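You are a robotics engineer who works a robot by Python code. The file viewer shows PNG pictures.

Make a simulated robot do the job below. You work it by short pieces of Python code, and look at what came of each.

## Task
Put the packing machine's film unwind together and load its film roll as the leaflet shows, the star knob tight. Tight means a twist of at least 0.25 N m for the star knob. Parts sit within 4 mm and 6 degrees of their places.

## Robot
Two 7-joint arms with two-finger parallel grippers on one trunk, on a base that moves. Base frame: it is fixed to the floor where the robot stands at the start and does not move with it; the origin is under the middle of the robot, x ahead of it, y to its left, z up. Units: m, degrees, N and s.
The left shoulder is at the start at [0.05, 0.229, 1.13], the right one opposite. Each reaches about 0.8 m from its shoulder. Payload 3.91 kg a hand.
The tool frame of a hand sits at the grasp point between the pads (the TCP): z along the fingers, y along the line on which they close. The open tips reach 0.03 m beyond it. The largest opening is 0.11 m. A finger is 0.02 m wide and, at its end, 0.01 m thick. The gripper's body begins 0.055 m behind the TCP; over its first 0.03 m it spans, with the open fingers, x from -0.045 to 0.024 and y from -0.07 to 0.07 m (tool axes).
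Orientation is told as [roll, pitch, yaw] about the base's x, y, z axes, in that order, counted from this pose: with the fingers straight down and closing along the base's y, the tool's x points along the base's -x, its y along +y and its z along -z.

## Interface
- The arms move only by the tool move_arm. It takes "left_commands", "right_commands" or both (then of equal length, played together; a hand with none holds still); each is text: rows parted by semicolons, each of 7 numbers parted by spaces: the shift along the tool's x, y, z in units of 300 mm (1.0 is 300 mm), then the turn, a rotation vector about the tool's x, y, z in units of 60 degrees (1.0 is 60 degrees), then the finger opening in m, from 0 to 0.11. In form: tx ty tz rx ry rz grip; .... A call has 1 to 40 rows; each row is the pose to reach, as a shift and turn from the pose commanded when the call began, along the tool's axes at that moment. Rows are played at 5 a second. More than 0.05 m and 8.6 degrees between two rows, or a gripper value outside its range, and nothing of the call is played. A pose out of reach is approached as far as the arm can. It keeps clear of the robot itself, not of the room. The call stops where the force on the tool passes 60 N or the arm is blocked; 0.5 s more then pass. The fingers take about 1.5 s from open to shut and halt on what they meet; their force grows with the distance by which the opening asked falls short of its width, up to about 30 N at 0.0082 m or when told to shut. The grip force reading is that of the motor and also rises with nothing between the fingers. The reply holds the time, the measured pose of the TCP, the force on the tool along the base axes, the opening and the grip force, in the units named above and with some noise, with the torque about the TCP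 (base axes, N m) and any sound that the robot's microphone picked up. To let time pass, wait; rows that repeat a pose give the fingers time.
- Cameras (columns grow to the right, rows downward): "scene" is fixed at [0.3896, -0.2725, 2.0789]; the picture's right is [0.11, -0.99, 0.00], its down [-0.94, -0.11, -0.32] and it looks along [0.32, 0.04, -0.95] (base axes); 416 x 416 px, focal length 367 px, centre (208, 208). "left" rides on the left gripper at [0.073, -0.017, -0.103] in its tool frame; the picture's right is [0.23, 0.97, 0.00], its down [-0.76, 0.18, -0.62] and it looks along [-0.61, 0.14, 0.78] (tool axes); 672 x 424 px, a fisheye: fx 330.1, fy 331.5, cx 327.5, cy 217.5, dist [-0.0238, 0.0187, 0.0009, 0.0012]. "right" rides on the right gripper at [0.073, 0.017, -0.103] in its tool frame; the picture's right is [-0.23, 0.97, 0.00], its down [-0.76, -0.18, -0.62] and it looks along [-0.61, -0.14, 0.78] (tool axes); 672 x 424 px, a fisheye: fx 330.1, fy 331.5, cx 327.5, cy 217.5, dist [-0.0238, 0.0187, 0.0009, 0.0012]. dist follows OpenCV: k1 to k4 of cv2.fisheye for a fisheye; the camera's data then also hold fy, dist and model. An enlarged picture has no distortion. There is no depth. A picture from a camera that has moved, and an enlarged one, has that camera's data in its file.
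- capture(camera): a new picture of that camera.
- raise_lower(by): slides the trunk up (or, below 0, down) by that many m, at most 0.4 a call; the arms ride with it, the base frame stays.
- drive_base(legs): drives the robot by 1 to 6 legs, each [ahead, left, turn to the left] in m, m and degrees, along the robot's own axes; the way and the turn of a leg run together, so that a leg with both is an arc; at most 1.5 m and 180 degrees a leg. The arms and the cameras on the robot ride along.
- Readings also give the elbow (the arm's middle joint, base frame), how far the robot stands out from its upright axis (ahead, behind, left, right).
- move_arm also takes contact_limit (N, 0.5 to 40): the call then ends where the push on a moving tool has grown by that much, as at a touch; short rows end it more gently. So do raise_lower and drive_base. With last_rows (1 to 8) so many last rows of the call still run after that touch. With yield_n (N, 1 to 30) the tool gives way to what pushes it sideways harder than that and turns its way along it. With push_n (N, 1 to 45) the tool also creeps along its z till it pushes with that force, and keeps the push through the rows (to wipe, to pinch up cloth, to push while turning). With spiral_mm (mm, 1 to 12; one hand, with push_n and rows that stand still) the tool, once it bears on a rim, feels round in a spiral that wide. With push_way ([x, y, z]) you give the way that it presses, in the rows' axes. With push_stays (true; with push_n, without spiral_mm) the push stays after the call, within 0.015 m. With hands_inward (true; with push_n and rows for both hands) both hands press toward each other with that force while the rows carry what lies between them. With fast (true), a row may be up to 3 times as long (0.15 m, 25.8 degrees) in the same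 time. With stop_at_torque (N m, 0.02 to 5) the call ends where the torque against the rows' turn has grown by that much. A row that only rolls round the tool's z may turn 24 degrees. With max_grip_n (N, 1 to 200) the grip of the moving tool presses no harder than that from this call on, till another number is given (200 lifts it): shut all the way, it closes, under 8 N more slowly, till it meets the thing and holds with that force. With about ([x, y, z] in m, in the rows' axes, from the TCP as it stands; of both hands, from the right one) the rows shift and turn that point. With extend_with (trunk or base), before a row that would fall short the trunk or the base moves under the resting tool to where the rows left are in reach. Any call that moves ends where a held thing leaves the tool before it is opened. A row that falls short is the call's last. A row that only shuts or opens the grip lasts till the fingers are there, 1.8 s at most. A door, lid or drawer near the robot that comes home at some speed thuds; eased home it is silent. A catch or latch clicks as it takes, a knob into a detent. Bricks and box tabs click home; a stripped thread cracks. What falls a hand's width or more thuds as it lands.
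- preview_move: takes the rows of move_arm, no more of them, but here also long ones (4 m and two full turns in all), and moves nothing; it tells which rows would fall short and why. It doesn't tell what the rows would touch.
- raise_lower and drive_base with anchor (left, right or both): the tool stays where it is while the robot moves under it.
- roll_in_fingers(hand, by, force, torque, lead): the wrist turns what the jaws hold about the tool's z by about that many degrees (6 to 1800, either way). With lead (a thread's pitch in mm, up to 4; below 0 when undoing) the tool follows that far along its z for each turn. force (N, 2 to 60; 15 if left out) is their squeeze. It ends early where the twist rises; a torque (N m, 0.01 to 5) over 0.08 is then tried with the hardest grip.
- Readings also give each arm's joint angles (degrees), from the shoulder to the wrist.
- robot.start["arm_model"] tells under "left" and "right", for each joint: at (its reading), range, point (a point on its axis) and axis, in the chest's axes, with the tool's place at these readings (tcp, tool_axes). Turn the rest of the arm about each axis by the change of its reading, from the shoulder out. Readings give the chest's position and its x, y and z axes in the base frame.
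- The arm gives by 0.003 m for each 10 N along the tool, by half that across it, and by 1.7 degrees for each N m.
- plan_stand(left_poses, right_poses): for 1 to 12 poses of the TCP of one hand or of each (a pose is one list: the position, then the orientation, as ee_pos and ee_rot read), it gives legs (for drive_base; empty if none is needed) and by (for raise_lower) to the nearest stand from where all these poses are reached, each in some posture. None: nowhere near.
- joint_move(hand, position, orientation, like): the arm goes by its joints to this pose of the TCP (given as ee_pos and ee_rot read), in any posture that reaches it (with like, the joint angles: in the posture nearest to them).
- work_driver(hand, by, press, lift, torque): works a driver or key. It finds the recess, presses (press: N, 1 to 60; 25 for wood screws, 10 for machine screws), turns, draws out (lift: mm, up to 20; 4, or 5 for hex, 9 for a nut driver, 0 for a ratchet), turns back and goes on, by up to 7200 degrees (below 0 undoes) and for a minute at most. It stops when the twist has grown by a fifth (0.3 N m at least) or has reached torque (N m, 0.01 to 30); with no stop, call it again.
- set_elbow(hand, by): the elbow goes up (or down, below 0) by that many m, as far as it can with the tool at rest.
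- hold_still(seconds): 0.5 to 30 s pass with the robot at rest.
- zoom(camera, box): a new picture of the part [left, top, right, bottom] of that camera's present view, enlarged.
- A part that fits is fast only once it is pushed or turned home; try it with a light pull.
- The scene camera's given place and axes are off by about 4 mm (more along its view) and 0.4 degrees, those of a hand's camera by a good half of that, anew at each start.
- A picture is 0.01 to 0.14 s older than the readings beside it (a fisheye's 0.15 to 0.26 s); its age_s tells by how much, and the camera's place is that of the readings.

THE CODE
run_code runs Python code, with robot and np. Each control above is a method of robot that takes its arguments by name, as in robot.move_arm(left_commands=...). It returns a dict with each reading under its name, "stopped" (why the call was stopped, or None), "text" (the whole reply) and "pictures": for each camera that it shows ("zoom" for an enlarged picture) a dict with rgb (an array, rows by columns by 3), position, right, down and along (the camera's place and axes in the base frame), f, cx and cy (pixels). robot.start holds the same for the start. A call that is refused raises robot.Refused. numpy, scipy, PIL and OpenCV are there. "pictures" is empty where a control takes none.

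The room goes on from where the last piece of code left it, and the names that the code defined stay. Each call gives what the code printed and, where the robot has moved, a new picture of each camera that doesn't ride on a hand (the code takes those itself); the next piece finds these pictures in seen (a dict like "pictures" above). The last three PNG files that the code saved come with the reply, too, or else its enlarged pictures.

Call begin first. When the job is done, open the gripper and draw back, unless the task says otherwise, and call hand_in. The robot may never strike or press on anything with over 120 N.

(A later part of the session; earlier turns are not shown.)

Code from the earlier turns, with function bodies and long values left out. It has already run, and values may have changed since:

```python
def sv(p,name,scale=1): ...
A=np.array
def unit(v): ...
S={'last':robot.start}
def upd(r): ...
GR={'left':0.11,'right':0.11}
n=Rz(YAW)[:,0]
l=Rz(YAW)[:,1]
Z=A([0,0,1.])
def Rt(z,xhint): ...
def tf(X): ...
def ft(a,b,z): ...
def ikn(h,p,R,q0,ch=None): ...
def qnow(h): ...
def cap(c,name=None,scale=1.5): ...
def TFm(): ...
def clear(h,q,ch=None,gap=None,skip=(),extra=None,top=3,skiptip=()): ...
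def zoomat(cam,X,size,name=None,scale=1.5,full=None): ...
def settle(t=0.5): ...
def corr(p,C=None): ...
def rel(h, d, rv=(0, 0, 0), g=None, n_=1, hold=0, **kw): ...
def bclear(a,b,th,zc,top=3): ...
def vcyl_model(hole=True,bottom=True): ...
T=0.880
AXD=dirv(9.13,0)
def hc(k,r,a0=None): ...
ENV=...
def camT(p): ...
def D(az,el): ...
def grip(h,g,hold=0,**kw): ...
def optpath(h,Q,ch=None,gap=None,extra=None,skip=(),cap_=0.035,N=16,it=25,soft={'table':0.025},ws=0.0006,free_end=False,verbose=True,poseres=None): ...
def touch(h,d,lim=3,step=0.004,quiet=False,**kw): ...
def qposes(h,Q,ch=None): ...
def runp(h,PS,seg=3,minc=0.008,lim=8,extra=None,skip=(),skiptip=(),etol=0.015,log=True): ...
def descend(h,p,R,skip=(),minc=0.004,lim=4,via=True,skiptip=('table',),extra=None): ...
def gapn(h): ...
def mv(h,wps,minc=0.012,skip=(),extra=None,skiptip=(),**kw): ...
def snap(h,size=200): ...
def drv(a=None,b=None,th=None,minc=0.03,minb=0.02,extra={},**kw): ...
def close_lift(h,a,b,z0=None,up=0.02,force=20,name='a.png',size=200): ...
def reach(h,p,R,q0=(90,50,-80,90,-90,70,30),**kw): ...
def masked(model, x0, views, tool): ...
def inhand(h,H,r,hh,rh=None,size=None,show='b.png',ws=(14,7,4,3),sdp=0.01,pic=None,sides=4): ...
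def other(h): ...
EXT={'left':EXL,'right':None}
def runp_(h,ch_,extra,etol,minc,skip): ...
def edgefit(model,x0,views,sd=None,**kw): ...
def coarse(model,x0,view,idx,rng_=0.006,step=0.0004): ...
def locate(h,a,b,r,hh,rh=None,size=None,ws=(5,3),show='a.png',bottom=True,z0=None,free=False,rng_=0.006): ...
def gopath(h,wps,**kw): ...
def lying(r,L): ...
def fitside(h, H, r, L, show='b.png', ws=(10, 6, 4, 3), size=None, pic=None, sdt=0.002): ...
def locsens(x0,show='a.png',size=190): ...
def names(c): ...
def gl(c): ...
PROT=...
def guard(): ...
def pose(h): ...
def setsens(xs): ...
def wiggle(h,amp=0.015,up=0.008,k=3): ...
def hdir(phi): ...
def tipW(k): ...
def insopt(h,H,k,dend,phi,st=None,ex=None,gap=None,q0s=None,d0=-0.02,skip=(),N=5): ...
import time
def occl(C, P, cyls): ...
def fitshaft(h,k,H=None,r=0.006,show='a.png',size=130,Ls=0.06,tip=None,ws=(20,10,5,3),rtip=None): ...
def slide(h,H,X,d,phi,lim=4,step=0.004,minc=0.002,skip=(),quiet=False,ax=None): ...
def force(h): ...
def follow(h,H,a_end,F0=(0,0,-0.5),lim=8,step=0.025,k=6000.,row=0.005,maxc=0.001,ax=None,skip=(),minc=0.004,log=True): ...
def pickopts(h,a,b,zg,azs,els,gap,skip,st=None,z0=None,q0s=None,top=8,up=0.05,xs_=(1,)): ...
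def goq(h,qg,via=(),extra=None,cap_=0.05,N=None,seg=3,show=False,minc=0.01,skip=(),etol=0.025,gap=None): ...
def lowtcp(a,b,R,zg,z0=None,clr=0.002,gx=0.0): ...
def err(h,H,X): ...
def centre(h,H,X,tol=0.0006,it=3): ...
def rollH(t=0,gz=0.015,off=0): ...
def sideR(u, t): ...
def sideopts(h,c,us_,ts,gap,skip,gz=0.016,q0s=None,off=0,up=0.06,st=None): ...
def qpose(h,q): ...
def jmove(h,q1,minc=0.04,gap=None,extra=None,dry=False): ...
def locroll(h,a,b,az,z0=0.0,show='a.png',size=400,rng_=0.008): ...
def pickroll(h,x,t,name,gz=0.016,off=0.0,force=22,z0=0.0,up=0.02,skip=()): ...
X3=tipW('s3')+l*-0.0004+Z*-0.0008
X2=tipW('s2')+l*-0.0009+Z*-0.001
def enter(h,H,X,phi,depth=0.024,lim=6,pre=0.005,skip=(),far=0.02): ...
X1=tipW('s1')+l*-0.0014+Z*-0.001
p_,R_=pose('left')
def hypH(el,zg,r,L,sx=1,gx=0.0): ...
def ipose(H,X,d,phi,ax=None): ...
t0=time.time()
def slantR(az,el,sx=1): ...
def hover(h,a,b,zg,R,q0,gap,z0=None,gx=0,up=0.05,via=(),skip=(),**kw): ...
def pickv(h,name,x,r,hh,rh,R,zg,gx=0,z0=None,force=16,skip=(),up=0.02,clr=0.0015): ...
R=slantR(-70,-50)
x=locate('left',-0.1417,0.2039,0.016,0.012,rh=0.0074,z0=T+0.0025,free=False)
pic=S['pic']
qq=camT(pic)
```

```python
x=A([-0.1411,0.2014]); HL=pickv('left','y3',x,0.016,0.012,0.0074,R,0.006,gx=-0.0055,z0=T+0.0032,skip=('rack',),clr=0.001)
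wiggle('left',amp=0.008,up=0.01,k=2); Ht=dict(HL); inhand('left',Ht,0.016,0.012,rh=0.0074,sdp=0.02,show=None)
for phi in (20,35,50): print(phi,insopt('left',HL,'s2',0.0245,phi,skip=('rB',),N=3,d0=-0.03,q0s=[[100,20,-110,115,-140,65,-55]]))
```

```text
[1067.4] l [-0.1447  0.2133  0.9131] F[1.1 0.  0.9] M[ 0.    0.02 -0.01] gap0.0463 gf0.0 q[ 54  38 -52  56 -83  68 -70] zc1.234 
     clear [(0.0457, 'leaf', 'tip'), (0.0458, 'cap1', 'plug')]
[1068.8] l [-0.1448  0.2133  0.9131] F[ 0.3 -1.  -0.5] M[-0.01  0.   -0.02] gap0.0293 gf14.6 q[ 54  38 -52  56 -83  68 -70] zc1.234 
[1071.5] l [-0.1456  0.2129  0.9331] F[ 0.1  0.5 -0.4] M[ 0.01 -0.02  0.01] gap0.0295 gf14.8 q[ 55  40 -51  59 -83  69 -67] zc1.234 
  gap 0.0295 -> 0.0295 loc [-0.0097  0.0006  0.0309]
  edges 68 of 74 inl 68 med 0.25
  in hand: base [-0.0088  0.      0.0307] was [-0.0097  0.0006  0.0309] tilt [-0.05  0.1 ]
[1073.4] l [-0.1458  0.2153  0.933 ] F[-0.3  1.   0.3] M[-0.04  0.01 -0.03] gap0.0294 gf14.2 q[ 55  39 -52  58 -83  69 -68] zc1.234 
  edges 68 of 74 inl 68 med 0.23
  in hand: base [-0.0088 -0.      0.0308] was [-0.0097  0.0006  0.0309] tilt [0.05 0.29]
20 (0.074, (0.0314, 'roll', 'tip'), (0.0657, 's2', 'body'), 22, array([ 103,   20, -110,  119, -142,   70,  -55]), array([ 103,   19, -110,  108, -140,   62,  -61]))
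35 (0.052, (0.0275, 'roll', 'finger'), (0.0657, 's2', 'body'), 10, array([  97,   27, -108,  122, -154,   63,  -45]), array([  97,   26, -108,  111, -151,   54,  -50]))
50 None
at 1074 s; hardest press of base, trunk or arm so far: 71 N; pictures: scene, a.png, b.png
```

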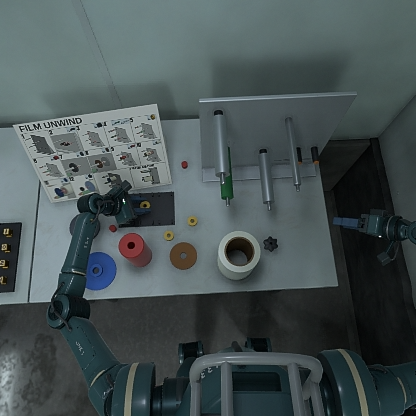

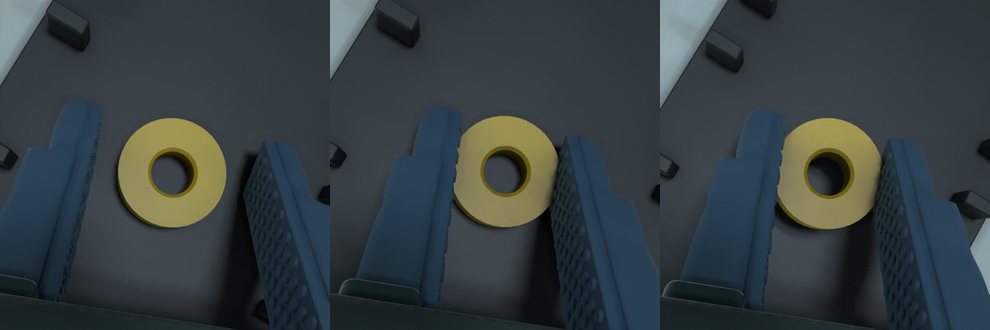

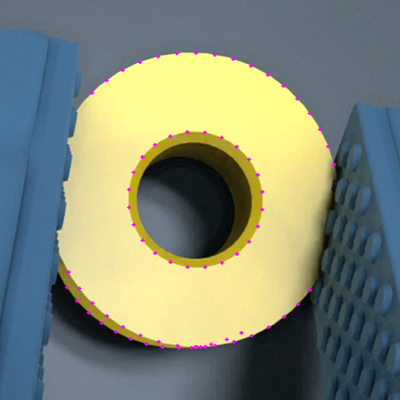

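```python
def approach(h,H,X,phi,q0,d=0.03,up=0.1,via=None,**kw):
    p,R=ipose(H,X,d,phi); q,ok=ikn(h,p,R,A(q0,float)); assert ok
    p2,_=ipose(H,X+hdir(phi)*0.02,d+0.015,phi); q2,ok=ikn(h,p2,R,q)
    if up: p_,R_=pose(h); mv(h,(p_+Z*up,R_),extra=EXT[h],quiet=True,minc=-0.01,step=0.02)
    goq(h,q2 if ok else q,via=via or (),**kw); mv(h,(p,R),extra=EXT[h],quiet=True,minc=0.005,step=0.01); settle()
approach('left',HL,X2,20,[103,20,-110,119,-142,70,-55],d=0.012,up=0.07)
Ht=dict(HL); inhand('left',Ht,0.016,0.012,rh=0.0074,sdp=0.02,show=None); print(err('left',HL,X2),gapn('left')); sv(snap('left',130),'a.png',0.8)
```

```text
path 8 worst 0.019 s2 held 7
[1083.3] l [-0.2653 -0.0514  1.1026] F[-0.1 -0.6  0. ] M[-0.01 -0.02  0.01] gap0.0294 gf14.3 q[ 100   23 -103  120 -141   74  -62] zc1.233 
CLEAR? {'ok': True, 'worst': (0.001, 's2', 'held'), 'margin': 20.6, 'q': array([  98.,   21., -105.,  115., -143.,   71.,  -61.])}
Traceback (most recent call last):
  File "code197", line 6, in <module>
    approach('left',HL,X2,20,[103,20,-110,119,-142,70,-55],d=0.012,up=0.07)
    ~~~~~~~~^^^^^^^^^^^^^^^^^^^^^^^^^^^^^^^^^^^^^^^^^^^^^^^^^^^^^^^^^^^^^^^
  File "code197", line 5, in approach
    goq(h,q2 if ok else q,via=via or (),**kw); mv(h,(p,R),extra=EXT[h],quiet=True,minc=0.005,step=0.01); settle()
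                                               ~~^^^^^^^^^^^^^^^^^^^^^^^^^^^^^^^^^^^^^^^^^^^^^^^^^^^^^^
  File "code70", line 8, in mv
    if s['worst'][0]<minc: print('CLEAR?',s); raise RuntimeError('clearance')
                                              ^^^^^^^^^^^^^^^^^^^^^^^^^^^^^^^
RuntimeError: clearance
at 1083 s; hardest press of base, trunk or arm so far: 71 N; pictures: scene
```

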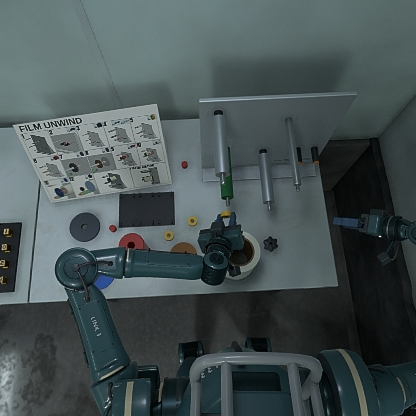

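```python
def approach(h,H,X,phi,q0,d=0.012,up=0.1,via=None,**kw):
    p,R=ipose(H,X,d,phi); q,ok=ikn(h,p,R,A(q0,float)); assert ok
    p2,_=ipose(H,X+hdir(phi)*0.02,d+0.025,phi); q2,ok=ikn(h,p2,R,q)
    if up: p_,R_=pose(h); mv(h,(p_+Z*up,R_),extra=EXT[h],quiet=True,minc=-0.01,step=0.02)
    goq(h,q2 if ok else q,via=via or (),**kw); mv(h,(p,R),quiet=True,minc=0.005,step=0.008,contact_limit=4); settle()
mv('left',ipose(HL,X2,0.012,20),quiet=True,minc=0.005,step=0.008,contact_limit=4); settle()
Ht=dict(HL); inhand('left',Ht,0.016,0.012,rh=0.0074,sdp=0.02,show=None); print(err('left',HL,X2),gapn('left')); sv(snap('left',130),'a.png',0.8)
```

```text
edges 65 of 74 inl 65 med 0.13
  in hand: base [-0.0089  0.0001  0.0308] was [-0.0097  0.0006  0.0309] tilt [-0.36 -0.03]
[-10.7  -1.9  -0.9] 0.0294
at 1085 s; hardest press of base, trunk or arm so far: 71 N; pictures: scene, a.png
```

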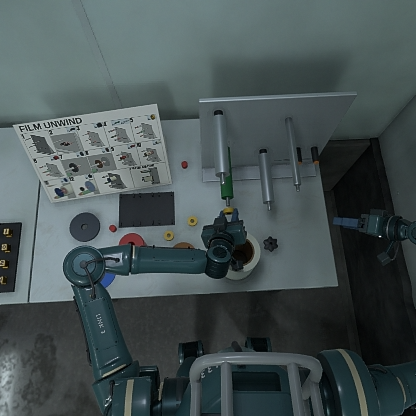

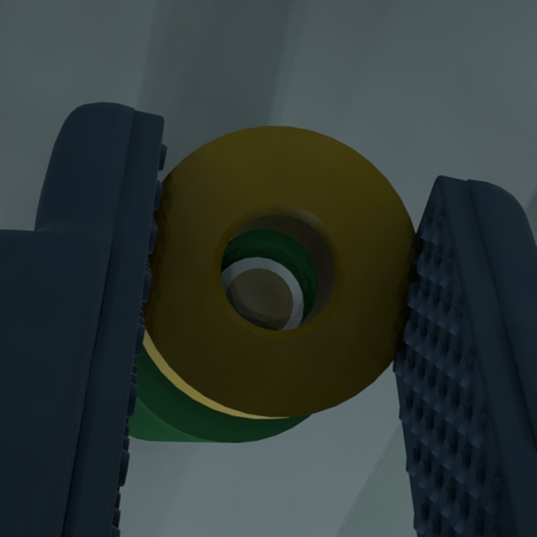

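```python
centre('left',HL,X2)
r=touch('left',AXD*0.040,lim=6,step=0.002); print(err('left',HL,X2))
Ht=dict(HL); inhand('left',Ht,0.016,0.012,rh=0.0074,sdp=0.03,show=None); sv(snap('left',130),'a.png',0.7); zoomat('right',X2+AXD*0.01,112,'b.png',0.8)
```

```text
centred [-11.3  -1.1  -0.3]
[1093.1] l [-0.2132 -0.0587  1.082 ] F[-2.2 -0.6  0.1] M[ 0.02 -0.02 -0.02] gap0.0294 gf13.9 q[  98   20 -105  108 -142   65  -65] zc1.234 STOP stopped in row 20 (left hand): the force on the tool changed by as much as was asked; the commanded 
[23.5  0.3  0.1]
  edges 22 of 74 inl 15 med 0.4
  in hand: base [-0.0068 -0.0004  0.0265] was [-0.0097  0.0006  0.0309] tilt [-1.01 -4.9 ]
at 1093 s; hardest press of base, trunk or arm so far: 71 N; pictures: scene, a.png, b.png
```

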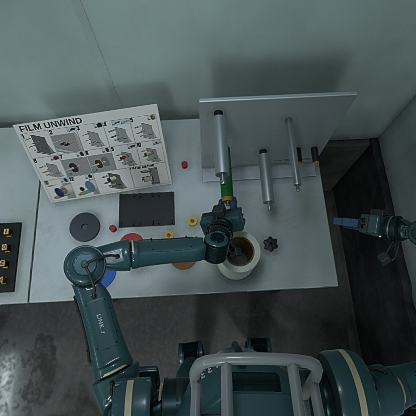

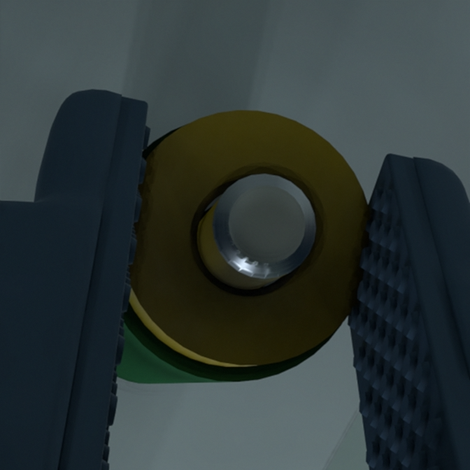

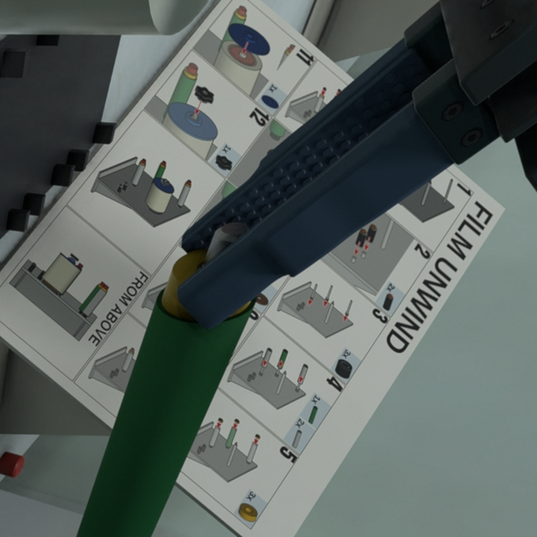

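```python
r=touch('left',AXD*0.005,lim=12,step=0.001); print(err('left',HL,X2))
r=touch('left',-AXD*0.004,lim=5,step=0.001); print(err('left',HL,X2))
r=touch('left',-AXD*0.002,lim=4,step=0.001); print(err('left',HL,X2)); zoomat('right',X2+AXD*0.01,112,'b.png',0.8)
r=touch('left',AXD*0.009,lim=8,step=0.001); print(err('left',HL,X2))
```

```text
[1094.2] l [-0.2131 -0.0587  1.082 ] F[-9.4  1.2  1.1] M[-0.01 -0.01  0.  ] gap0.0294 gf14.4 q[  98   20 -105  108 -142   65  -65] zc1.233 
[23.6  0.2  0. ]
[1095.2] l [-0.2131 -0.0587  1.0819] F[-5.2  0.1  2.3] M[-0.01  0.   -0.02] gap0.0294 gf13.9 q[  98   21 -105  108 -142   65  -65] zc1.233 
[23.6  0.2 -0.1]
[1096.0] l [-0.2132 -0.0586  1.0819] F[-0.2 -1.9  1.4] M[-0.   -0.01 -0.03] gap0.0294 gf14.0 q[  98   21 -105  108 -142   65  -65] zc1.233 
[23.6  0.4  0.1]
[1097.8] l [-0.2132 -0.0586  1.0819] F[-3.5 -0.1  2.5] M[ 0.01 -0.03 -0.05] gap0.0294 gf13.5 q[  98   21 -105  108 -142   65  -65] zc1.233 STOP stopped in row 6 (left hand): the force on the tool changed by as much as was asked; the commanded p
[23.6  0.4  0.1]
at 1098 s; hardest press of base, trunk or arm so far: 71 N; pictures: scene, b.png
```

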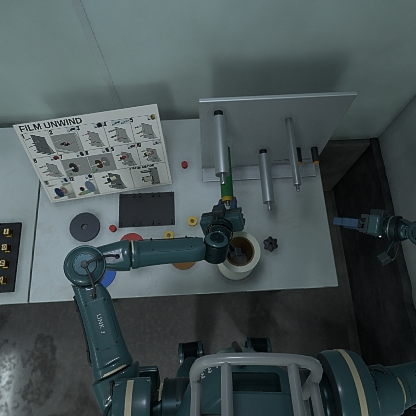

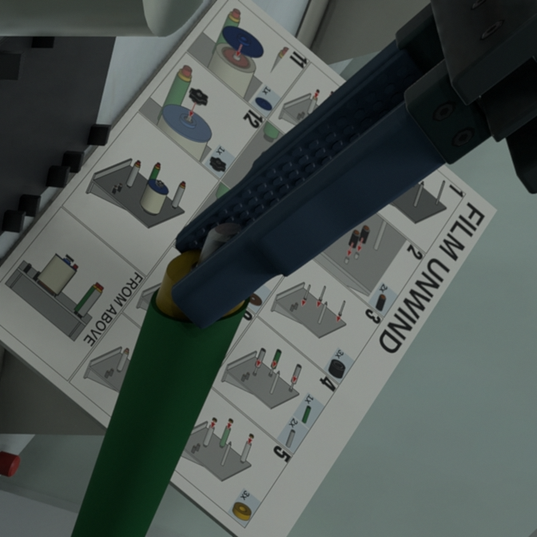

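```python
r=touch('left',-AXD*0.006,lim=8,step=0.001); print(err('left',HL,X2)); zoomat('right',X2+AXD*0.01,112,'a.png',0.7)
r=touch('left',AXD*0.010,lim=6,step=0.001); print(err('left',HL,X2))
def letgo(h,H,phi,g=0.046,back=0.04,side=0.02):
    F=force(h)@AXD
    if F<-1.5: rel(h,AXD*max(F/2500,-0.003))
    grip(h,g,hold=1); EXT[h]=None; touch(h,-AXD*back+hdir(phi)*side,lim=4,step=0.006)
letgo('left',HL,20); settle(); zoomat('right',X2+AXD*0.01,112,'b.png',0.7)
ENV['cB']=hc('s2',0.016,-0.1955)
```

```text
[1099.4] l [-0.2167 -0.0589  1.0804] F[ 1.5 -1.2  2.2] M[-0.03 -0.08  0.  ] gap0.0294 gf14.0 q[  98   21 -105  109 -142   66  -64] zc1.232 
[20.1  0.  -1.4]
[1101.9] l [-0.2124 -0.0589  1.081 ] F[-3.5  0.2  0.2] M[ 0.    0.   -0.03] gap0.0294 gf14.5 q[  98   21 -105  108 -142   65  -65] zc1.232 STOP stopped in row 10 (left hand): the force on the tool changed by as much as was asked; the commanded 
[24.3  0.1 -0.9]
[1103.2] l [-0.2133 -0.0588  1.0797] F[ 0.7 -0.4 -0.8] M[-0.01  0.03  0.  ] gap0.046 gf0.0 q[  98   21 -105  108 -142   65  -65] zc1.232 
[1105.4] l [-0.2536 -0.0526  1.0994] F[0.2 0.1 0.5] M[ 0.   -0.04  0.01] gap0.046 gf0.0 q[ 100   23 -104  117 -141   72  -62] zc1.232
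at 1106 s; hardest press of base, trunk or arm so far: 71 N; pictures: scene, a.png, b.png
```

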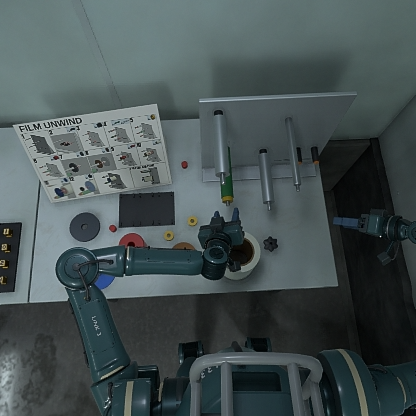

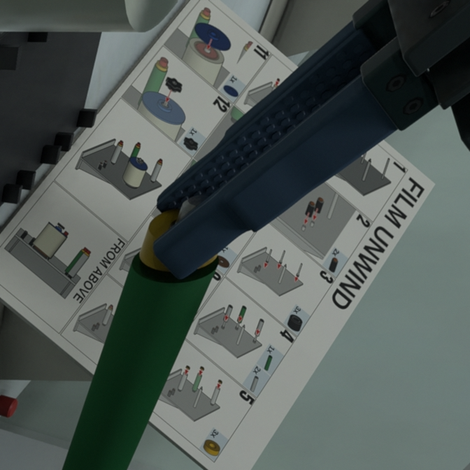

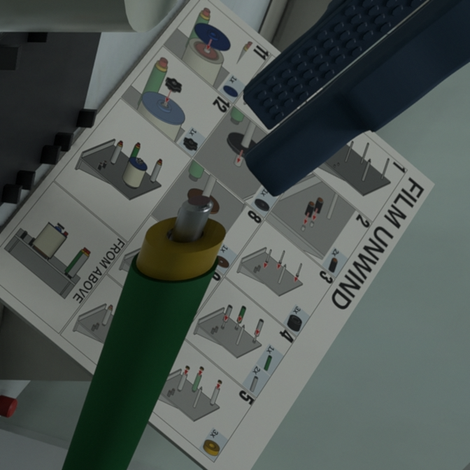

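```python
o=pickopts('left',-0.2402,0.1274,T+0.006,range(-160,181,20),(-89,-70),0.046,('y1',),top=8,xs_=(1,-1),q0s=[[85,40,-100,85,-80,70,-20]])
for el,sx in ((-70,1),(-70,-1),(-89.9,1)):
    Hh=hypH(el,0.006,0.016,0.012,sx,-0.002)
    for phi in (0,30,60,90): print('L s1',el,sx,phi,insopt('left',Hh,'s1',0.0245,phi,gap=0.032,skip=('rA',),N=3,d0=-0.03,q0s=[[100,20,-105,118,-141,72,-62],[100,20,-105,118,-141,72,118]]))
```

```text
(0.042, 180, -89, 1, (0.0166, 'brown', 'tip'), 37, array([  83,   34, -103,   85,  -94,   73, -129]))
   (0.042, 180, -89, -1, (0.0165, 'brown', 'tip'), 39, array([  86,   33, -108,   85,  -91,   70,   51]))
   (0.042, 180, -70, -1, (0.0178, 'brown', 'tip'), 24, array([  84,   22, -107,   60,  -73,   86,   34]))
   (0.04, -160, -89, 1, (0.0154, 'core', 'body'), 38, array([  83,   34, -104,   85,  -93,   72, -109]))
   (0.04, -160, -89, -1, (0.0154, 'core', 'body'), 38, array([  86,   33, -109,   85,  -90,   70,   71]))
   (0.04, 0, -89, 1, (0.0152, 'core', 'body'), 38, array([  86,   34, -109,   87,  -93,   69,   53]))
   (0.04, 0, -89, -1, (0.0153, 'core', 'body'), 39, array([  83,   35, -104,   87,  -95,   71, -127]))
   (0.04, 20, -89, 1, (0.0151, 'core', 'body'), 38, array([  86,   34, -109,   87,  -93,   69,   73]))
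L s1 -70 1 0 (0.086, (0.1417, 'rB', 'tip'), (0.0666, 's1', 'body'), 24, array([ 121,   16, -101,  120, -133,   91,  -73]), array([ 119,   17, -103,  111, -136,   83,  -79]))
L s1 -70 1 30 (0.077, (0.1353, 'rB', 'tip'), (0.0666, 's1', 'body'), 18, array([ 144,   14, -124,  126, -135,   64,  -26]), array([ 140,   13, -127,  116, -138,   57,  -30]))
L s1 -70 1 60 (0.06, (0.1276, 'rB', 'tip'), (0.0666, 's1', 'body'), 7, array([ 124,   26, -112,  130, -155,   73,   -8]), array([ 121,   26, -114,  120, -157,   64,  -11]))
L s1 -70 1 90 None
L s1 -70 -1 0 (0.086, (0.1417, 'rB', 'tip'), (0.0666, 's1', 'body'), 24, array([ 121,   16, -101,  120, -133,   91,  107]), array([ 119,   17, -103,  111, -136,   83,  101]))
L s1 -70 -1 30 (0.077, (0.1353, 'rB', 'tip'), (0.0666, 's1', 'body'), 18, array([ 118,   24, -100,  126, -142,   82,  133]), array([ 116,   24, -102,  116, -144,   74,  128]))
L s1 -70 -1 60 (0.059, (0.1276, 'rB', 'tip'), (0.0666, 's1', 'body'), 6, array([ 150,   10, -135,  130, -154,   60, -158]), array([ 145,   10, -138,  120, -158,   53, -160]))
L s1 -70 -1 90 None
L s1 -89.9 1 0 (0.074, (0.1364, 'cB', 'plug'), (0.0633, 's1', 'body'), 16, array([ 139,    1, -127,  124, -144,   89,  138]), array([ 136,    1, -131,  115, -148,   81,  136]))
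L s1 -89.9 1 30 (0.066, (0.1371, 'cB', 'plug'), (0.0633, 's1', 'body'), 11, array([ 132,    5, -122,  124, -148,   94,  161]), array([ 130,    6, -126,  115, -152,   85,  159]))
L s1 -89.9 1 60 (0.065, (0.1259, 'cB', 'body'), (0.0633, 's1', 'body'), 10, array([ 146,   -5, -132,  124, -140,   83, -154]), array([ 142,   -5, -137,  115, -144,   76, -157]))
L s1 -89.9 1 90 (0.071, (0.1247, 'cB', 'body'), (0.0633, 's1', 'body'), 14, array([ 140,   -1, -128,  124, -143,   88, -130]), array([ 137,    0, -133,  115, -147,   80, -132]))
at 1106 s; hardest press of base, trunk or arm so far: 71 N; pictures: none, as the robot has not moved
```

```python
R=slantR(180,-76); hover('left',-0.2402,0.1274,T+0.006,R,[83,28,-104,70,-85,78,-140],0.046,gx=-0.002,skip=('y1',))
x=locate('left',-0.2402,0.1274,0.016,0.012,rh=0.0074); cap('left','b.png',1.0)
```

```text
grasp [  83.   27. -103.   69.  -81.   82. -140.] True 32 (0.015, 'brown', 'tip')
  path 8 worst 0.011 s2 tip 1
[1111.5] l [-0.2355  0.1287  0.9651] F[-0.  -0.3 -0.3] M[-0.03 -0.04  0.  ] gap0.046 gf0.0 q[  88   29 -104   73  -78   86 -138] zc1.234 
  edges 66 of 74 inl 63 med 0.12
  located [-0.2413  0.1276  0.016   0.892   0.88    0.0074]
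at 1112 s; hardest press of base, trunk or arm so far: 71 N; pictures: scene, a.png, b.png
```

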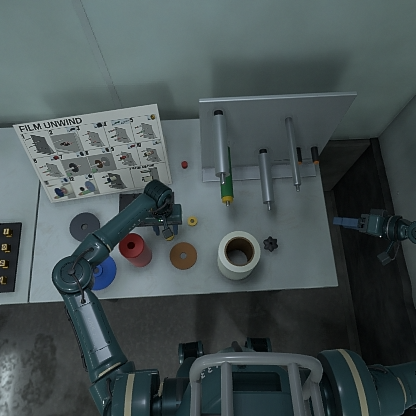

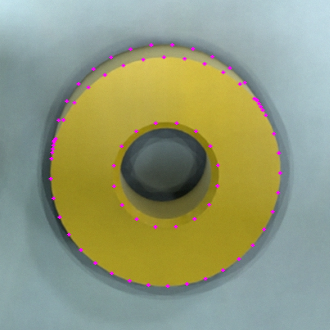

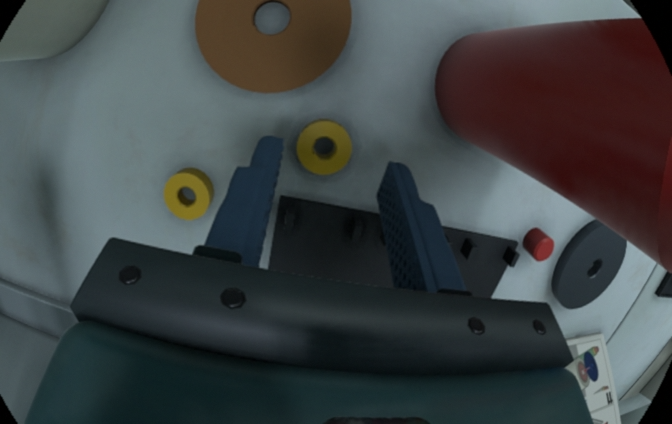

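```python
HL=pickv('left','y1',x,0.016,0.012,0.0074,R,0.006,gx=-0.002,clr=0.0012)
o=insopt('left',HL,'s1',0.0245,0,skip=('rA',),N=3,d0=-0.03,q0s=[[125,12,-110,122,-137,88,-65]]); print(o)
approach('left',HL,X1,0,o[4],up=0.14,minc=0.014)
Ht=dict(HL); inhand('left',Ht,0.016,0.012,rh=0.0074,sdp=0.02,show=None); print(err('left',HL,X1),gapn('left')); sv(snap('left',130),'c.png',0.7)
```

```text
[1114.7] l [-0.2387  0.1272  0.9121] F[-0.2 -0.4 -1.5] M[-0.02  0.    0.02] gap0.046 gf0.1 q[  83   27 -105   70  -80   81 -139] zc1.234 
     clear [(0.0117, 'brown', 'tip'), (0.0289, 'core', 'body')]
[1116.1] l [-0.2387  0.1272  0.9124] F[ 1.  -0.6  0. ] M[-0.   -0.02  0.01] gap0.0309 gf14.1 q[  83   27 -105   70  -80   82 -139] zc1.234 
[1118.9] l [-0.2386  0.1271  0.9316] F[0.1 0.1 0. ] M[ 0.01 -0.01  0.01] gap0.0309 gf14.7 q[  85   28 -104   71  -79   84 -138] zc1.234 
  gap 0.0309 -> 0.0309 loc [-0.0055  0.0006  0.032 ]
  edges 74 of 82 inl 74 med 0.13
  in hand: base [-0.0053  0.0001  0.0321] was [-0.0055  0.0006  0.032 ] tilt [ 0.17 -0.01]
(0.083, (0.1298, 'roll', 'cam'), (0.0638, 's1', 'body'), 22, array([ 126,   13, -110,  122, -138,   89,  -65]), array([ 124,   13, -112,  112, -141,   81,  -69]))
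  path 8 worst 0.018 s1 held 7
[1126.7] l [-0.2787 -0.0453  1.2663] F[-1.1 -0.3 -0.1] M[ 0.01  0.01 -0.04] gap0.0309 gf15.1 q[ 128   14 -107  122 -134   90  -67] zc1.238 
  edges 74 of 82 inl 72 med 0.13
  in hand: base [-0.0053  0.0001  0.0321] was [-0.0055  0.0006  0.032 ] tilt [-0.01 -0.03]
[-10.3   1.   -0.1] 0.0309
at 1129 s; hardest press of base, trunk or arm so far: 71 N; pictures: scene, a.png, b.png, c.png
```

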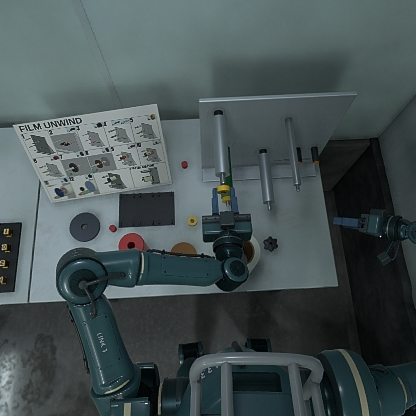

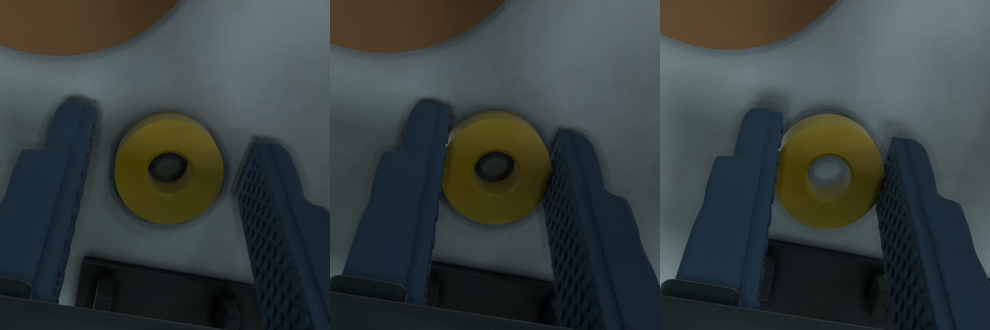

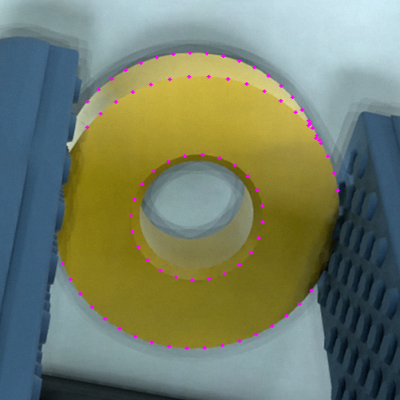

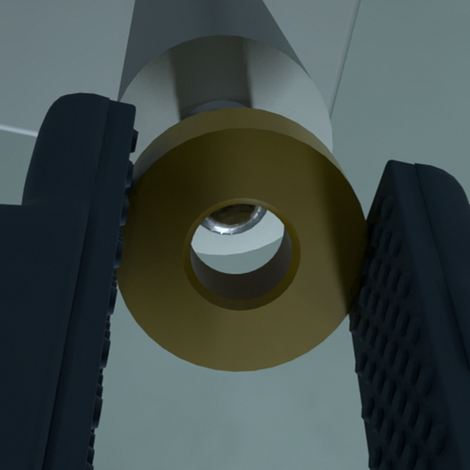

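```python
def seat(h,H,X,depth,lim=6,tries=3,F0=None,over=0.005):
    centre(h,H,X); settle(1); F0=force(h) if F0 is None else F0
    for i in range(tries):
        e=err(h,H,X)[0]/1000; r=touch(h,AXD*(depth+over-e),lim=lim,step=0.002); e=err(h,H,X); print('   ',e)
        if e[0]>6 or not r['stopped']: return r
        settle(1); F=force(h)-F0; F-=(F@AXD)*AXD; print('   chamfer, side force',(F@TFm()).round(1)); rel(h,unit(F)*0.001)
    return r
r=seat('left',HL,X1,0.0245)
if abs(err('left',HL,X1)[0]-24)<2:
    letgo('left',HL,0,back=0.05); ENV['cA']=hc('s1',0.016,-0.1955); settle(); zoomat('left',X1+AXD*0.01,130,'a.png',0.7)
o=pickopts('right',-0.195,0.047,T+0.006,range(-20,61,10),(-50,-57),0.046,('y2',),top=6,q0s=[[79,-6,-106,68,53,-68,-92]])
```

```text
centred [-11.    0.5   0.1]
[1133.8] l [-0.24   -0.0446  1.2435] F[-1.5  0.3 -1. ] M[0.   0.07 0.01] gap0.0309 gf14.4 q[ 124   14 -111  117 -140   85  -67] zc1.238 STOP stopped in row 9 (left hand): the force on the tool changed by as much as was asked; the commanded p
    [ 0.1 -1.   0.5]
   chamfer, side force [-0.  -0.1 -2.9]
[1136.4] l [-0.2379 -0.0423  1.2432] F[ 0.1  0.3 -1.9] M[ 0.02 -0.    0.02] gap0.0309 gf14.3 q[ 124   14 -111  116 -140   85  -68] zc1.238 STOP stopped in row 3 (left hand): the force on the tool changed by as much as was asked; the commanded p
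    [2.2 1.3 0.1]
   chamfer, side force [-0.  -0.5 -1.4]
[1141.1] l [-0.2154 -0.043   1.2411] F[-2.9  0.8  1.7] M[ 0.02 -0.04  0.08] gap0.0309 gf14.8 q[ 123   13 -112  112 -142   82  -69] zc1.238 STOP stopped in row 14 (left hand): the force on the tool changed by as much as was asked; the commanded 
    [24.7  0.6 -1.6]
[1142.2] l [-0.2157 -0.0459  1.2395] F[-0.4 -0.1  0.1] M[-0.   -0.01  0.01] gap0.0458 gf0.0 q[ 123   13 -112  112 -142   82  -69] zc1.238 
[1145.2] l [-0.2652 -0.0454  1.2627] F[-0.6 -0.1 -0.9] M[ 0.01 -0.01  0.  ] gap0.0458 gf0.0 q[ 127   14 -108  120 -137   88  -67] zc1.238 
   (0.039, 0, -57, 1, (0.0234, 'roll', 'fore'), 16, array([  83,   -7, -113,   70,   55,  -64,  -85]))
   (0.036, 10, -57, 1, (0.0169, 'roll', 'fore'), 20, array([  84,   -3, -114,   74,   54,  -58,  -93]))
   (0.033, -10, -57, 1, (0.0201, 'rack', 'finger'), 13, array([  78,  -10, -107,   65,   50,  -73,  -82]))
   (0.032, -10, -50, 1, (0.0209, 'rack', 'finger'), 11, array([  82,  -12, -116,   68,   49,  -72,  -72]))
   (0.032, 20, -57, 1, (0.0071, 'roll', 'wrist'), 24, array([  80,    1, -109,   77,   50,  -56, -105]))
   (0.031, 0, -50, 1, (0.0177, 'roll', 'fore'), 13, array([  87,  -10, -123,   74,   51,  -62,  -73]))
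at 1146 s; hardest press of base, trunk or arm so far: 71 N; pictures: scene, a.png
```

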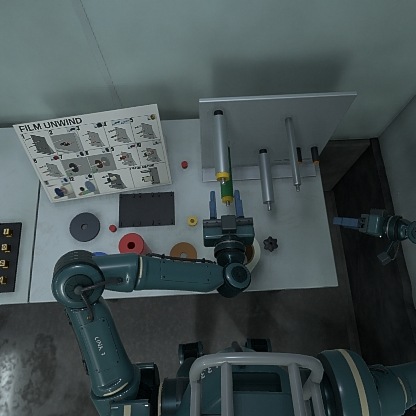

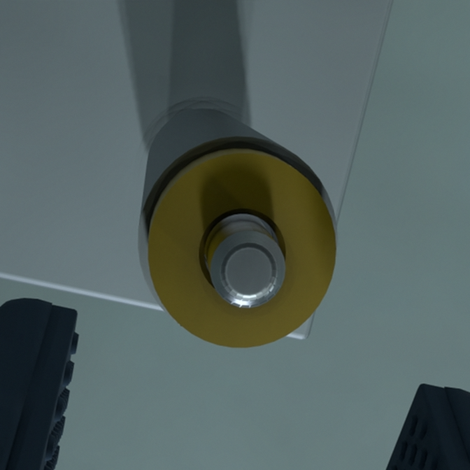

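```python
Hh=hypH(-50,0.006,0.016,0.012,1,-0.0045)
for st in [(-0.70,-0.08,-20,1.23),(-0.70,-0.05,-35,1.23),(-0.68,-0.08,-10,1.23)]:
    print(st,bclear(*st,top=2))
    for phi in (-15,5): print('   L s3',phi,insopt('left',Hh,'s3',0.0245,phi,st,gap=0.032,skip=('rC',),N=3,d0=-0.03))
for st in [(-0.74,0.08,0,1.23),(-0.76,0.10,20,1.23),(-0.74,0.03,15,1.23)]:
    print(st,bclear(*st,top=2))
    for phi in (-60,-80): print('   R s3',phi,insopt('right',Hh,'s3',0.0245,phi,st,gap=0.032,skip=('rC',),N=3,d0=-0.03))
    pickopts('right',-0.195,0.047,T+0.006,range(-20,41,20),(-52,),0.046,('y2',),st=st,top=2,q0s=[[79,10,-106,68,53,-68,-92]])
```

```text
(-0.7, -0.08, -20, 1.23) [(0.0902, 'drum', 'foot'), (0.145, 'legR', 'thigh')]
   L s3 -15 (0.054, (0.0153, 'roll', 'body'), (0.0681, 's3', 'body'), 19, array([ 111,   -4, -125,  108, -113,   91,  -54]), array([ 111,    0, -128,  102, -115,   85,  -61]))
   L s3 5 (0.034, (-0.0022, 'roll', 'body'), (0.0681, 's3', 'body'), 17, array([  97,   13, -112,  118,   44,  -98,  133]), array([  97,   17, -113,  111,   43,  -89,  126]))
(-0.7, -0.05, -35, 1.23) [(0.1252, 'drum', 'shin'), (0.1385, 'apron', 'thigh')]
   L s3 -15 (0.05, (0.0153, 'roll', 'body'), (0.0681, 's3', 'body'), 16, array([ 111,    8, -127,  114, -110,   96,  -47]), array([ 111,   13, -131,  109, -114,   91,  -55]))
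   L s3 5 (0.037, (-0.0022, 'roll', 'body'), (0.0681, 's3', 'body'), 19, array([ 107,   18, -124,  124,   53,  -96,  147]), array([ 108,   24, -127,  119,   50,  -88,  140]))
(-0.68, -0.08, -10, 1.23) [(0.0894, 'drum', 'foot'), (0.1126, 'legR', 'shin')]
   L s3 -15 (0.005, (-0.0095, 'roll', 'fore'), (0.0681, 's3', 'body'), 3, array([  20,  -20,  -53,  102,  -48, -108,   34]), array([  26,  -20,  -46,   95,  -44, -102,   33]))
   L s3 5 (0.035, (-0.0022, 'roll', 'body'), (0.0681, 's3', 'body'), 18, array([  93,    2, -109,  112,   42,  -97,  127]), array([  94,    5, -109,  105,   41,  -89,  121]))
(-0.74, 0.08, 0, 1.23) [(0.1889, 'drum', 'foot'), (0.2134, 'roll', 'shoulder')]
   R s3 -60 (0.083, (0.036, 'roll', 'cam'), (0.0681, 's3', 'body'), 27, array([  4,   9,  27, 117,  64, -77,  19]), array([ 13,  10,  23, 106,  61, -75,  18]))
   R s3 -80 (0.087, (0.0451, 'roll', 'cam'), (0.0681, 's3', 'body'), 34, array([  1,  74, -28, 110,  22,  16, 123]), array([ 25,  69, -47, 100,  11,  17, 136]))
   (0.046, 0, -52, 1, (0.0221, 'roll', 'fore'), 24, array([  91,   13, -123,   95,   43,  -61,  -73]))
   (0.04, -20, -52, 1, (0.0153, 'rack', 'finger'), 31, array([  80,    9, -109,   87,   43,  -80,  -68]))
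(-0.76, 0.1, 20, 1.23) [(0.1741, 'roll', 'shoulder'), (0.1916, 'drum', 'foot')]
   R s3 -60 (0.083, (0.036, 'roll', 'cam'), (0.0681, 's3', 'body'), 24, array([-22,  20,  51, 120,  84, -64,  19]), array([-14,  26,  45, 111,  81, -62,  20]))
   R s3 -80 (0.081, (0.0452, 'roll', 'cam'), (0.0681, 's3', 'body'), 20, array([  84,  112, -127,  112, -131,  -35,  -79]), array([  87,  103, -126,  104, -128,  -35,  -76]))
   (0.042, 0, -52, 1, (0.0233, 'roll', 'fore'), 19, array([  94,   42, -128,  112,   35,  -65,  -66]))
   (0.04, -20, -52, 1, (0.0153, 'rack', 'finger'), 28, array([  82,   38, -112,  105,   40,  -84,  -59]))
(-0.74, 0.03, 15, 1.23) [(0.1394, 'drum', 'foot'), (0.1798, 'roll', 'shoulder')]
   R s3 -60 (0.068, (0.0359, 'roll', 'cam'), (0.0681, 's3', 'body'), 14, array([  67,  102, -106,  130,  -69,  -17, -153]), array([  70,   95, -103,  120,  -66,  -13, -151]))
   R s3 -80 (0.082, (0.0451, 'roll', 'cam'), (0.0681, 's3', 'body'), 22, array([   3,   99,  -55,  122,  -94,  -43, -112]), array([   7,   92,  -49,  114,  -99,  -32, -105]))
   (0.045, 0, -52, 1, (0.0227, 'roll', 'fore'), 23, array([  92,   23, -124,  103,   42,  -68,  -64]))
   (0.039, -20, -52, 1, (0.0153, 'rack', 'finger'), 24, array([  80,   20, -109,   94,   44,  -87,  -59]))
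at 1146 s; hardest press of base, trunk or arm so far: 71 N; pictures: none, as the robot has not moved
```

```python
q,ok,mg,cl=reach('left',ft(-0.22,0.26,1.16),slantR(-20,-70),[95,40,-100,95,-95,70,-20],gap=0.046); print(q.round(),ok,mg,cl)
p_,R_=pose('left'); mv('left',(p_-n*0.02+l*0.05+Z*0.02,R_),quiet=True)
goq('left',q,minc=0.02)
drv(b=0.07)
print(qnow('right').round(),tf(pose('right')[0]))
R=slantR(0,-52); p,gz=lowtcp(-0.195,0.047,R,T+0.006,gx=-0.005)
q,ok,mg,cl=reach('right',p,R,[91,13,-123,95,43,-61,-73],gap=0.046,skip=('y2',),skiptip=('table',)); print(q.round(),ok,mg,cl)
qh,ok=ikn('right',p+Z*0.05,R,q); qv,ok=ikn('right',ft(-0.33,-0.12,1.13),slantR(20,-60),[80,45,-100,125,70,-70,-50]); print(qh.round(),qv.round(),ok,clear('right',qv))
Q=optpath('right',[qnow('right'),qv,qh],cap_=0.05,N=16,it=12,gap=0.055,soft={'table':0.02,'rack':0.02})
```

```text
[106.  60. -93.  96. -86.  80.  16.] True 35 (0.0927, 'core', 'tip')
  path 8 worst 0.051 s1 tip 1
[1155.0] l [-0.2191  0.2604  1.1607] F[ 0.2 -0.3  0.2] M[ 0.01  0.02 -0.01] gap0.0458 gf0.0 q[103  60 -89  96 -88  82  16] zc1.237 
stand [-0.7417  0.0692  0.6654  1.2363] None sweep ((0.0766, 'main', 'body', 'right'), (0.0716, 'drum', 'foot')) []
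[ 31.  81. -30. 100. 121. -62.  14.] [-0.281  -0.2797  1.0781]
[  90.   11. -123.   92.   44.  -60.  -74.] True 24 (0.0223, 'roll', 'fore')
[  96.   13. -120.   97.   49.  -62.  -77.] [ 106.   64.  -94.  134.   78.  -74. -127.] True [(0.0588, 'roll', 'tip'), (0.1141, 's1', 'cam'), (0.1151, 'main', 'body')]
0 [-0.281 -0.279  1.078] z [ 0.3  0.7 -0.7] x [-0.9  0.2 -0.2] [ 31  81 -30 100 121 -62  14] 0.076 main body
1 [-0.291 -0.253  1.093] z [ 0.3  0.7 -0.7] x [-0.9  0.1 -0.3] [ 36  80 -33 103 120 -65  11] 0.073 main plug
2 [-0.302 -0.228  1.106] z [ 0.2  0.7 -0.7] x [-0.9 -0.  -0.4] [ 42  79 -36 107 119 -68   8] 0.063 main plug
3 [-0.314 -0.206  1.118] z [ 0.2  0.7 -0.7] x [-0.9 -0.2 -0.4] [ 47  78 -39 110 118 -70   5] 0.063 main plug
4 [-0.326 -0.187  1.128] z [ 0.2  0.7 -0.7] x [-0.8 -0.3 -0.5] [ 53  77 -42 113 116 -72   2] 0.064 roll tip
5 [-0.336 -0.169  1.135] z [ 0.1  0.6 -0.8] x [-0.7 -0.5 -0.5] [ 59  75 -46 116 115 -75  -1] 0.061 roll tip
6 [-0.345 -0.154  1.14 ] z [ 0.1  0.6 -0.8] x [-0.6 -0.6 -0.5] [ 64  73 -49 119 113 -76  -4] 0.06 roll tip
7 [-0.35  -0.139  1.143] z [ 0.1  0.6 -0.8] x [-0.5 -0.7 -0.5] [ 69  71 -53 121 110 -78  -8] 0.062 roll tip
8 [-0.351 -0.124  1.144] z [ 0.1  0.5 -0.9] x [-0.4 -0.8 -0.5] [ 74  68 -58 122 107 -79 -13] 0.067 roll tip
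9 [-0.345 -0.107  1.144] z [ 0.1  0.5 -0.9] x [-0.2 -0.9 -0.5] [ 79  64 -63 122 103 -80 -18] 0.071 roll tip
10 [-0.332 -0.088  1.143] z [ 0.2  0.4 -0.9] x [-0.  -0.9 -0.4] [ 84  59 -68 122  98 -79 -24] 0.066 roll tip
11 [-0.311 -0.061  1.141] z [ 0.2  0.4 -0.9] x [ 0.2 -0.9 -0.3] [ 89  53 -74 120  92 -78 -31] 0.06 roll tip
12 [-0.285 -0.024  1.133] z [ 0.3  0.3 -0.9] x [ 0.4 -0.9 -0.2] [ 94  45 -81 116  84 -76 -40] 0.048 s1 body
13 [-0.251  0.016  1.103] z [ 0.4  0.2 -0.9] x [ 0.6 -0.8  0.1] [ 96  34 -91 110  73 -71 -51] 0.043 roll tip
14 [-0.227  0.051  1.044] z [ 0.5  0.1 -0.8] x [ 0.8 -0.5  0.4] [  97   23 -104  104   62  -67  -63] 0.042 cA cam
15 [-0.209  0.047  0.962] z [ 0.6  0.  -0.8] x [ 0.8 -0.   0.6] [  96   13 -120   97   49  -62  -77] 0.031 roll body
at 1157 s; hardest press of base, trunk or arm so far: 71 N; pictures: scene
```

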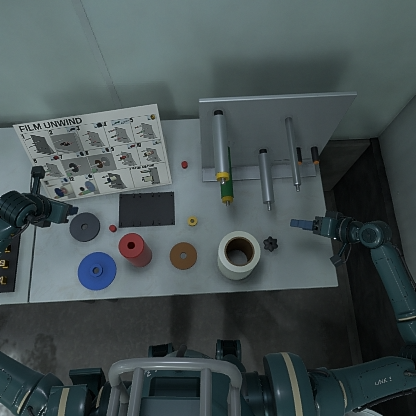

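```python
GR['right']=0.046
runp('right',qposes('right',Q)[1:],seg=3,lim=None,etol=0.015,log=False,minc=0.015); print(clear('right',qnow('right')))
x=locate('right',-0.195,0.047,0.016,0.012,rh=0.0074); cap('right','b.png',1.0)
```

```text
[1172.2] r [-0.2087  0.0477  0.9589] F[ 0.   0.2 -0.1] M[0.   0.03 0.01] gap0.0454 gf0.0 q[  96   13 -122   96   49  -61  -76] zc1.238 
[(0.0319, 'roll', 'body'), (0.0388, 'rack', 'tip'), (0.0393, 'y2', 'tip')]
  edges 63 of 74 inl 60 med 0.11
  located [-0.1954  0.0473  0.016   0.892   0.88    0.0073]
at 1173 s; hardest press of base, trunk or arm so far: 71 N; pictures: scene, a.png, b.png
```

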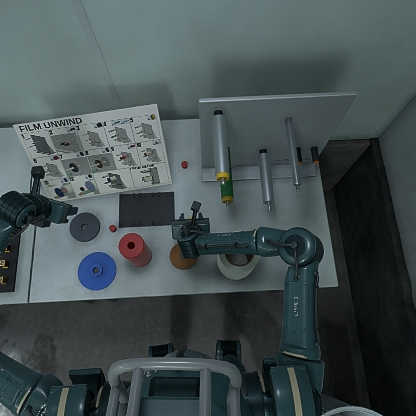

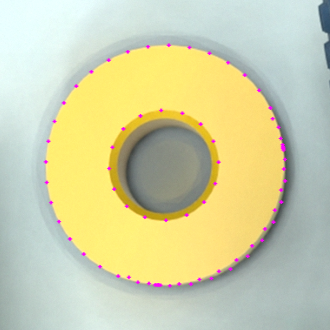

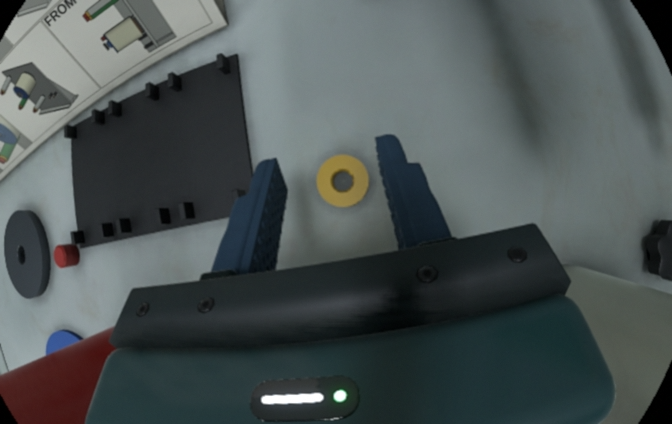

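```python
Qy2=Q.copy()
HR=pickv('right','y2',x,0.016,0.012,0.0074,R,0.006,gx=-0.005,clr=0.001)
for phi in (-45,-55,-65): print(phi,insopt('right',HR,'s3',0.0245,phi,skip=('rC',),N=3,d0=-0.03,q0s=[[30,60,-30,115,50,-50,60]]))
```

```text
[1175.4] r [-0.2073  0.0449  0.9112] F[ 0.1 -0.1  1.6] M[ 0.02 -0.    0.03] gap0.0454 gf0.0 q[  90   11 -124   92   44  -59  -74] zc1.238 
     clear [(0.0218, 'roll', 'fore'), (0.0243, 'rack', 'finger')]
[1177.1] r [-0.2074  0.0449  0.911 ] F[-0.4 -0.1 -0.1] M[0.05 0.   0.02] gap0.0312 gf13.9 q[  90   11 -124   92   44  -59  -74] zc1.238 
[1179.9] r [-0.2062  0.0463  0.9311] F[-0.6 -0.4  0.2] M[-0.01  0.   -0.02] gap0.0312 gf13.9 q[  92   12 -122   94   47  -60  -75] zc1.238 
  gap 0.0312 -> 0.0312 loc [-0.0094 -0.0023  0.0319]
  edges 66 of 85 inl 65 med 0.15
  in hand: base [-0.0092  0.0003  0.0329] was [-0.0094 -0.0023  0.0319] tilt [-0.19 -0.1 ]
-45 (0.064, (0.0227, 'roll', 'cam'), (0.0677, 's3', 'body'), 21, array([ -2,  71, -16, 123,  45, -23,  74]), array([ 17,  64, -28, 112,  55, -27,  62]))
-55 (0.073, (0.0271, 'roll', 'cam'), (0.0677, 's3', 'body'), 24, array([ -5,  71, -15, 120,  55, -13,  70]), array([ 16,  66, -30, 110,  68, -17,  57]))
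-65 (0.079, (0.0315, 'roll', 'cam'), (0.0677, 's3', 'body'), 27, array([ 22,  81, -52, 117,  87,   7,  52]), array([ 47,  75, -73, 107,  67,   5,  75]))
at 1180 s; hardest press of base, trunk or arm so far: 71 N; pictures: scene, a.png, b.png
```

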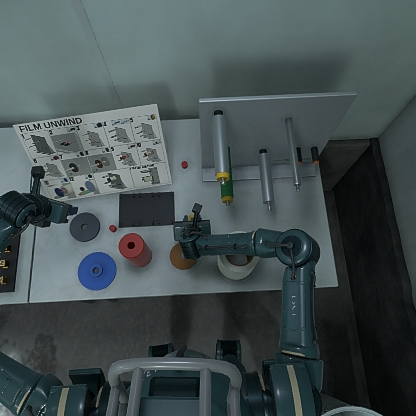

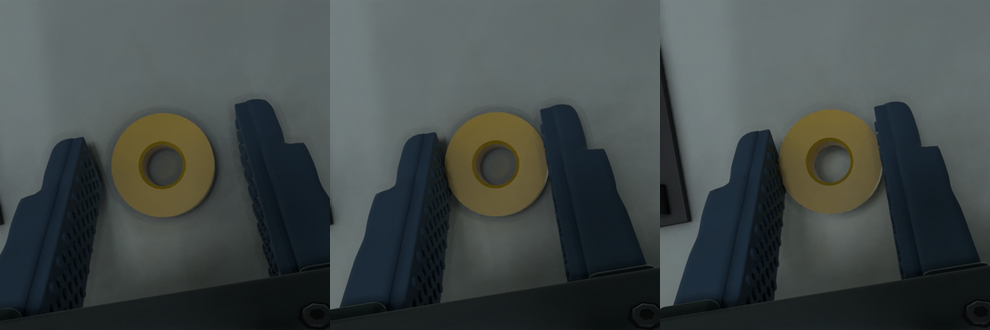

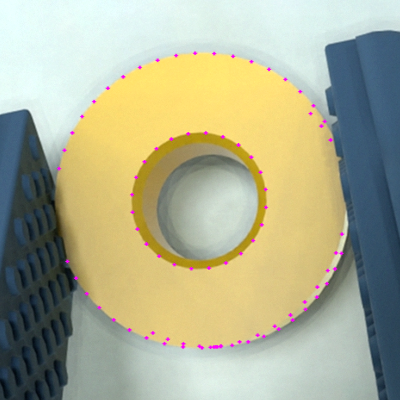

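```python
wiggle('right',amp=-0.008,up=0.01,k=2); Ht=dict(HR); inhand('right',Ht,0.016,0.012,rh=0.0074,sdp=0.02,show=None)
assert np.linalg.norm(Ht['base']-HR['base'])<0.001
mv('right',qpose('right',Qy2[-1]),quiet=True,step=0.01)
approach('right',HR,X3,-48,[15,70,-28,120,60,-22,60],up=0,via=[Qy2[i] for i in (14,13,12,10,7,4)],minc=0.018,N=20,etol=0.015)
Ht=dict(HR); inhand('right',Ht,0.016,0.012,rh=0.0074,sdp=0.02,show=None); print(err('right',HR,X3),gapn('right')); sv(snap('right',130),'c.png',0.7)
```

```text
[1182.0] r [-0.2064  0.0462  0.9326] F[-0.1  0.6 -1.2] M[-0.01 -0.02  0.  ] gap0.0312 gf14.0 q[  92   12 -122   94   46  -60  -76] zc1.238 
  edges 71 of 85 inl 69 med 0.15
  in hand: base [-0.0092  0.0003  0.0328] was [-0.0094 -0.0023  0.0319] tilt [-0.27 -0.04]
  path 20 worst 0.028 s3 held 19
[1203.5] r [-0.2771 -0.2187  1.0309] F[0.3 0.7 0.3] M[0.01 0.03 0.  ] gap0.0001 gf2.7 q[ -8  79 -13 123  46 -15  80] zc1.238 
numpy/_core/fromnumeric.py:3860: RuntimeWarning: Mean of empty slice.
  return _methods._mean(a, axis=axis, dtype=dtype,
numpy/_core/_methods.py:144: RuntimeWarning: invalid value encountered in scalar divide
  ret = ret.dtype.type(ret / rcount)
  edges 0 of 9 inl 0 med nan
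  in hand: base [-0.0094  0.      0.0319] was [-0.0094 -0.0023  0.0319] tilt [0. 0.]
[-10.8  -1.6   2.3] 0.0001
at 1207 s; hardest press of base, trunk or arm so far: 71 N; pictures: scene, c.png
```

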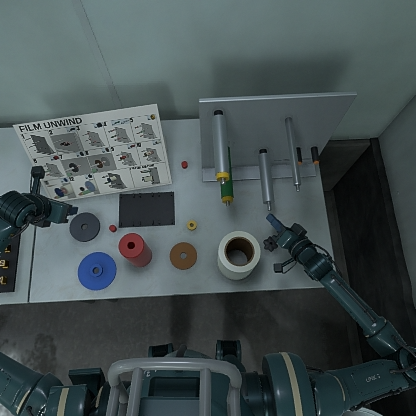

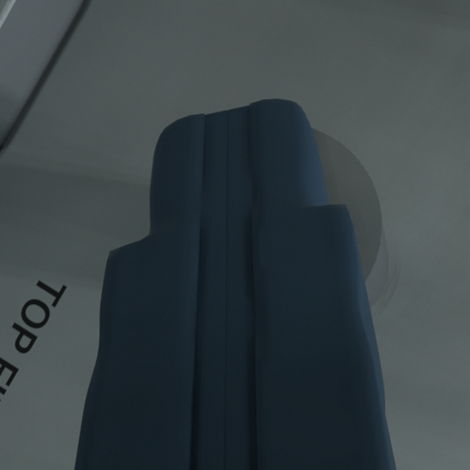

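```python
_upd=upd
def upd(r):
    r=_upd(r)
    if r.get('stopped') and 'left the tool' in r['stopped']: raise RuntimeError('DROPPED '+r['stopped'])
    return r
PROT['upd']=upd; EXT['right']=None
p=zoomat('scene',ft(-0.21,0.05,T),90,'a.png',1.5); q=corr(p)
print(S.get('lag')[-4:])
x0=A([-0.21,0.05,0.016,T+0.012,T,0.007]); m=vcyl_model(False,False); x=coarse(m,x0,(p,q),(0,1),0.025,0.001); print(x)
```

```text
[(np.float64(0.0029), np.float64(0.0026)), (np.float64(0.0027), np.float64(0.0026)), (np.float64(0.0032), np.float64(0.0029)), (np.float64(0.0031), np.float64(0.003))]
[-0.21   0.047  0.016  0.892  0.88   0.007]
at 1207 s; hardest press of base, trunk or arm so far: 71 N; pictures: a.png
```

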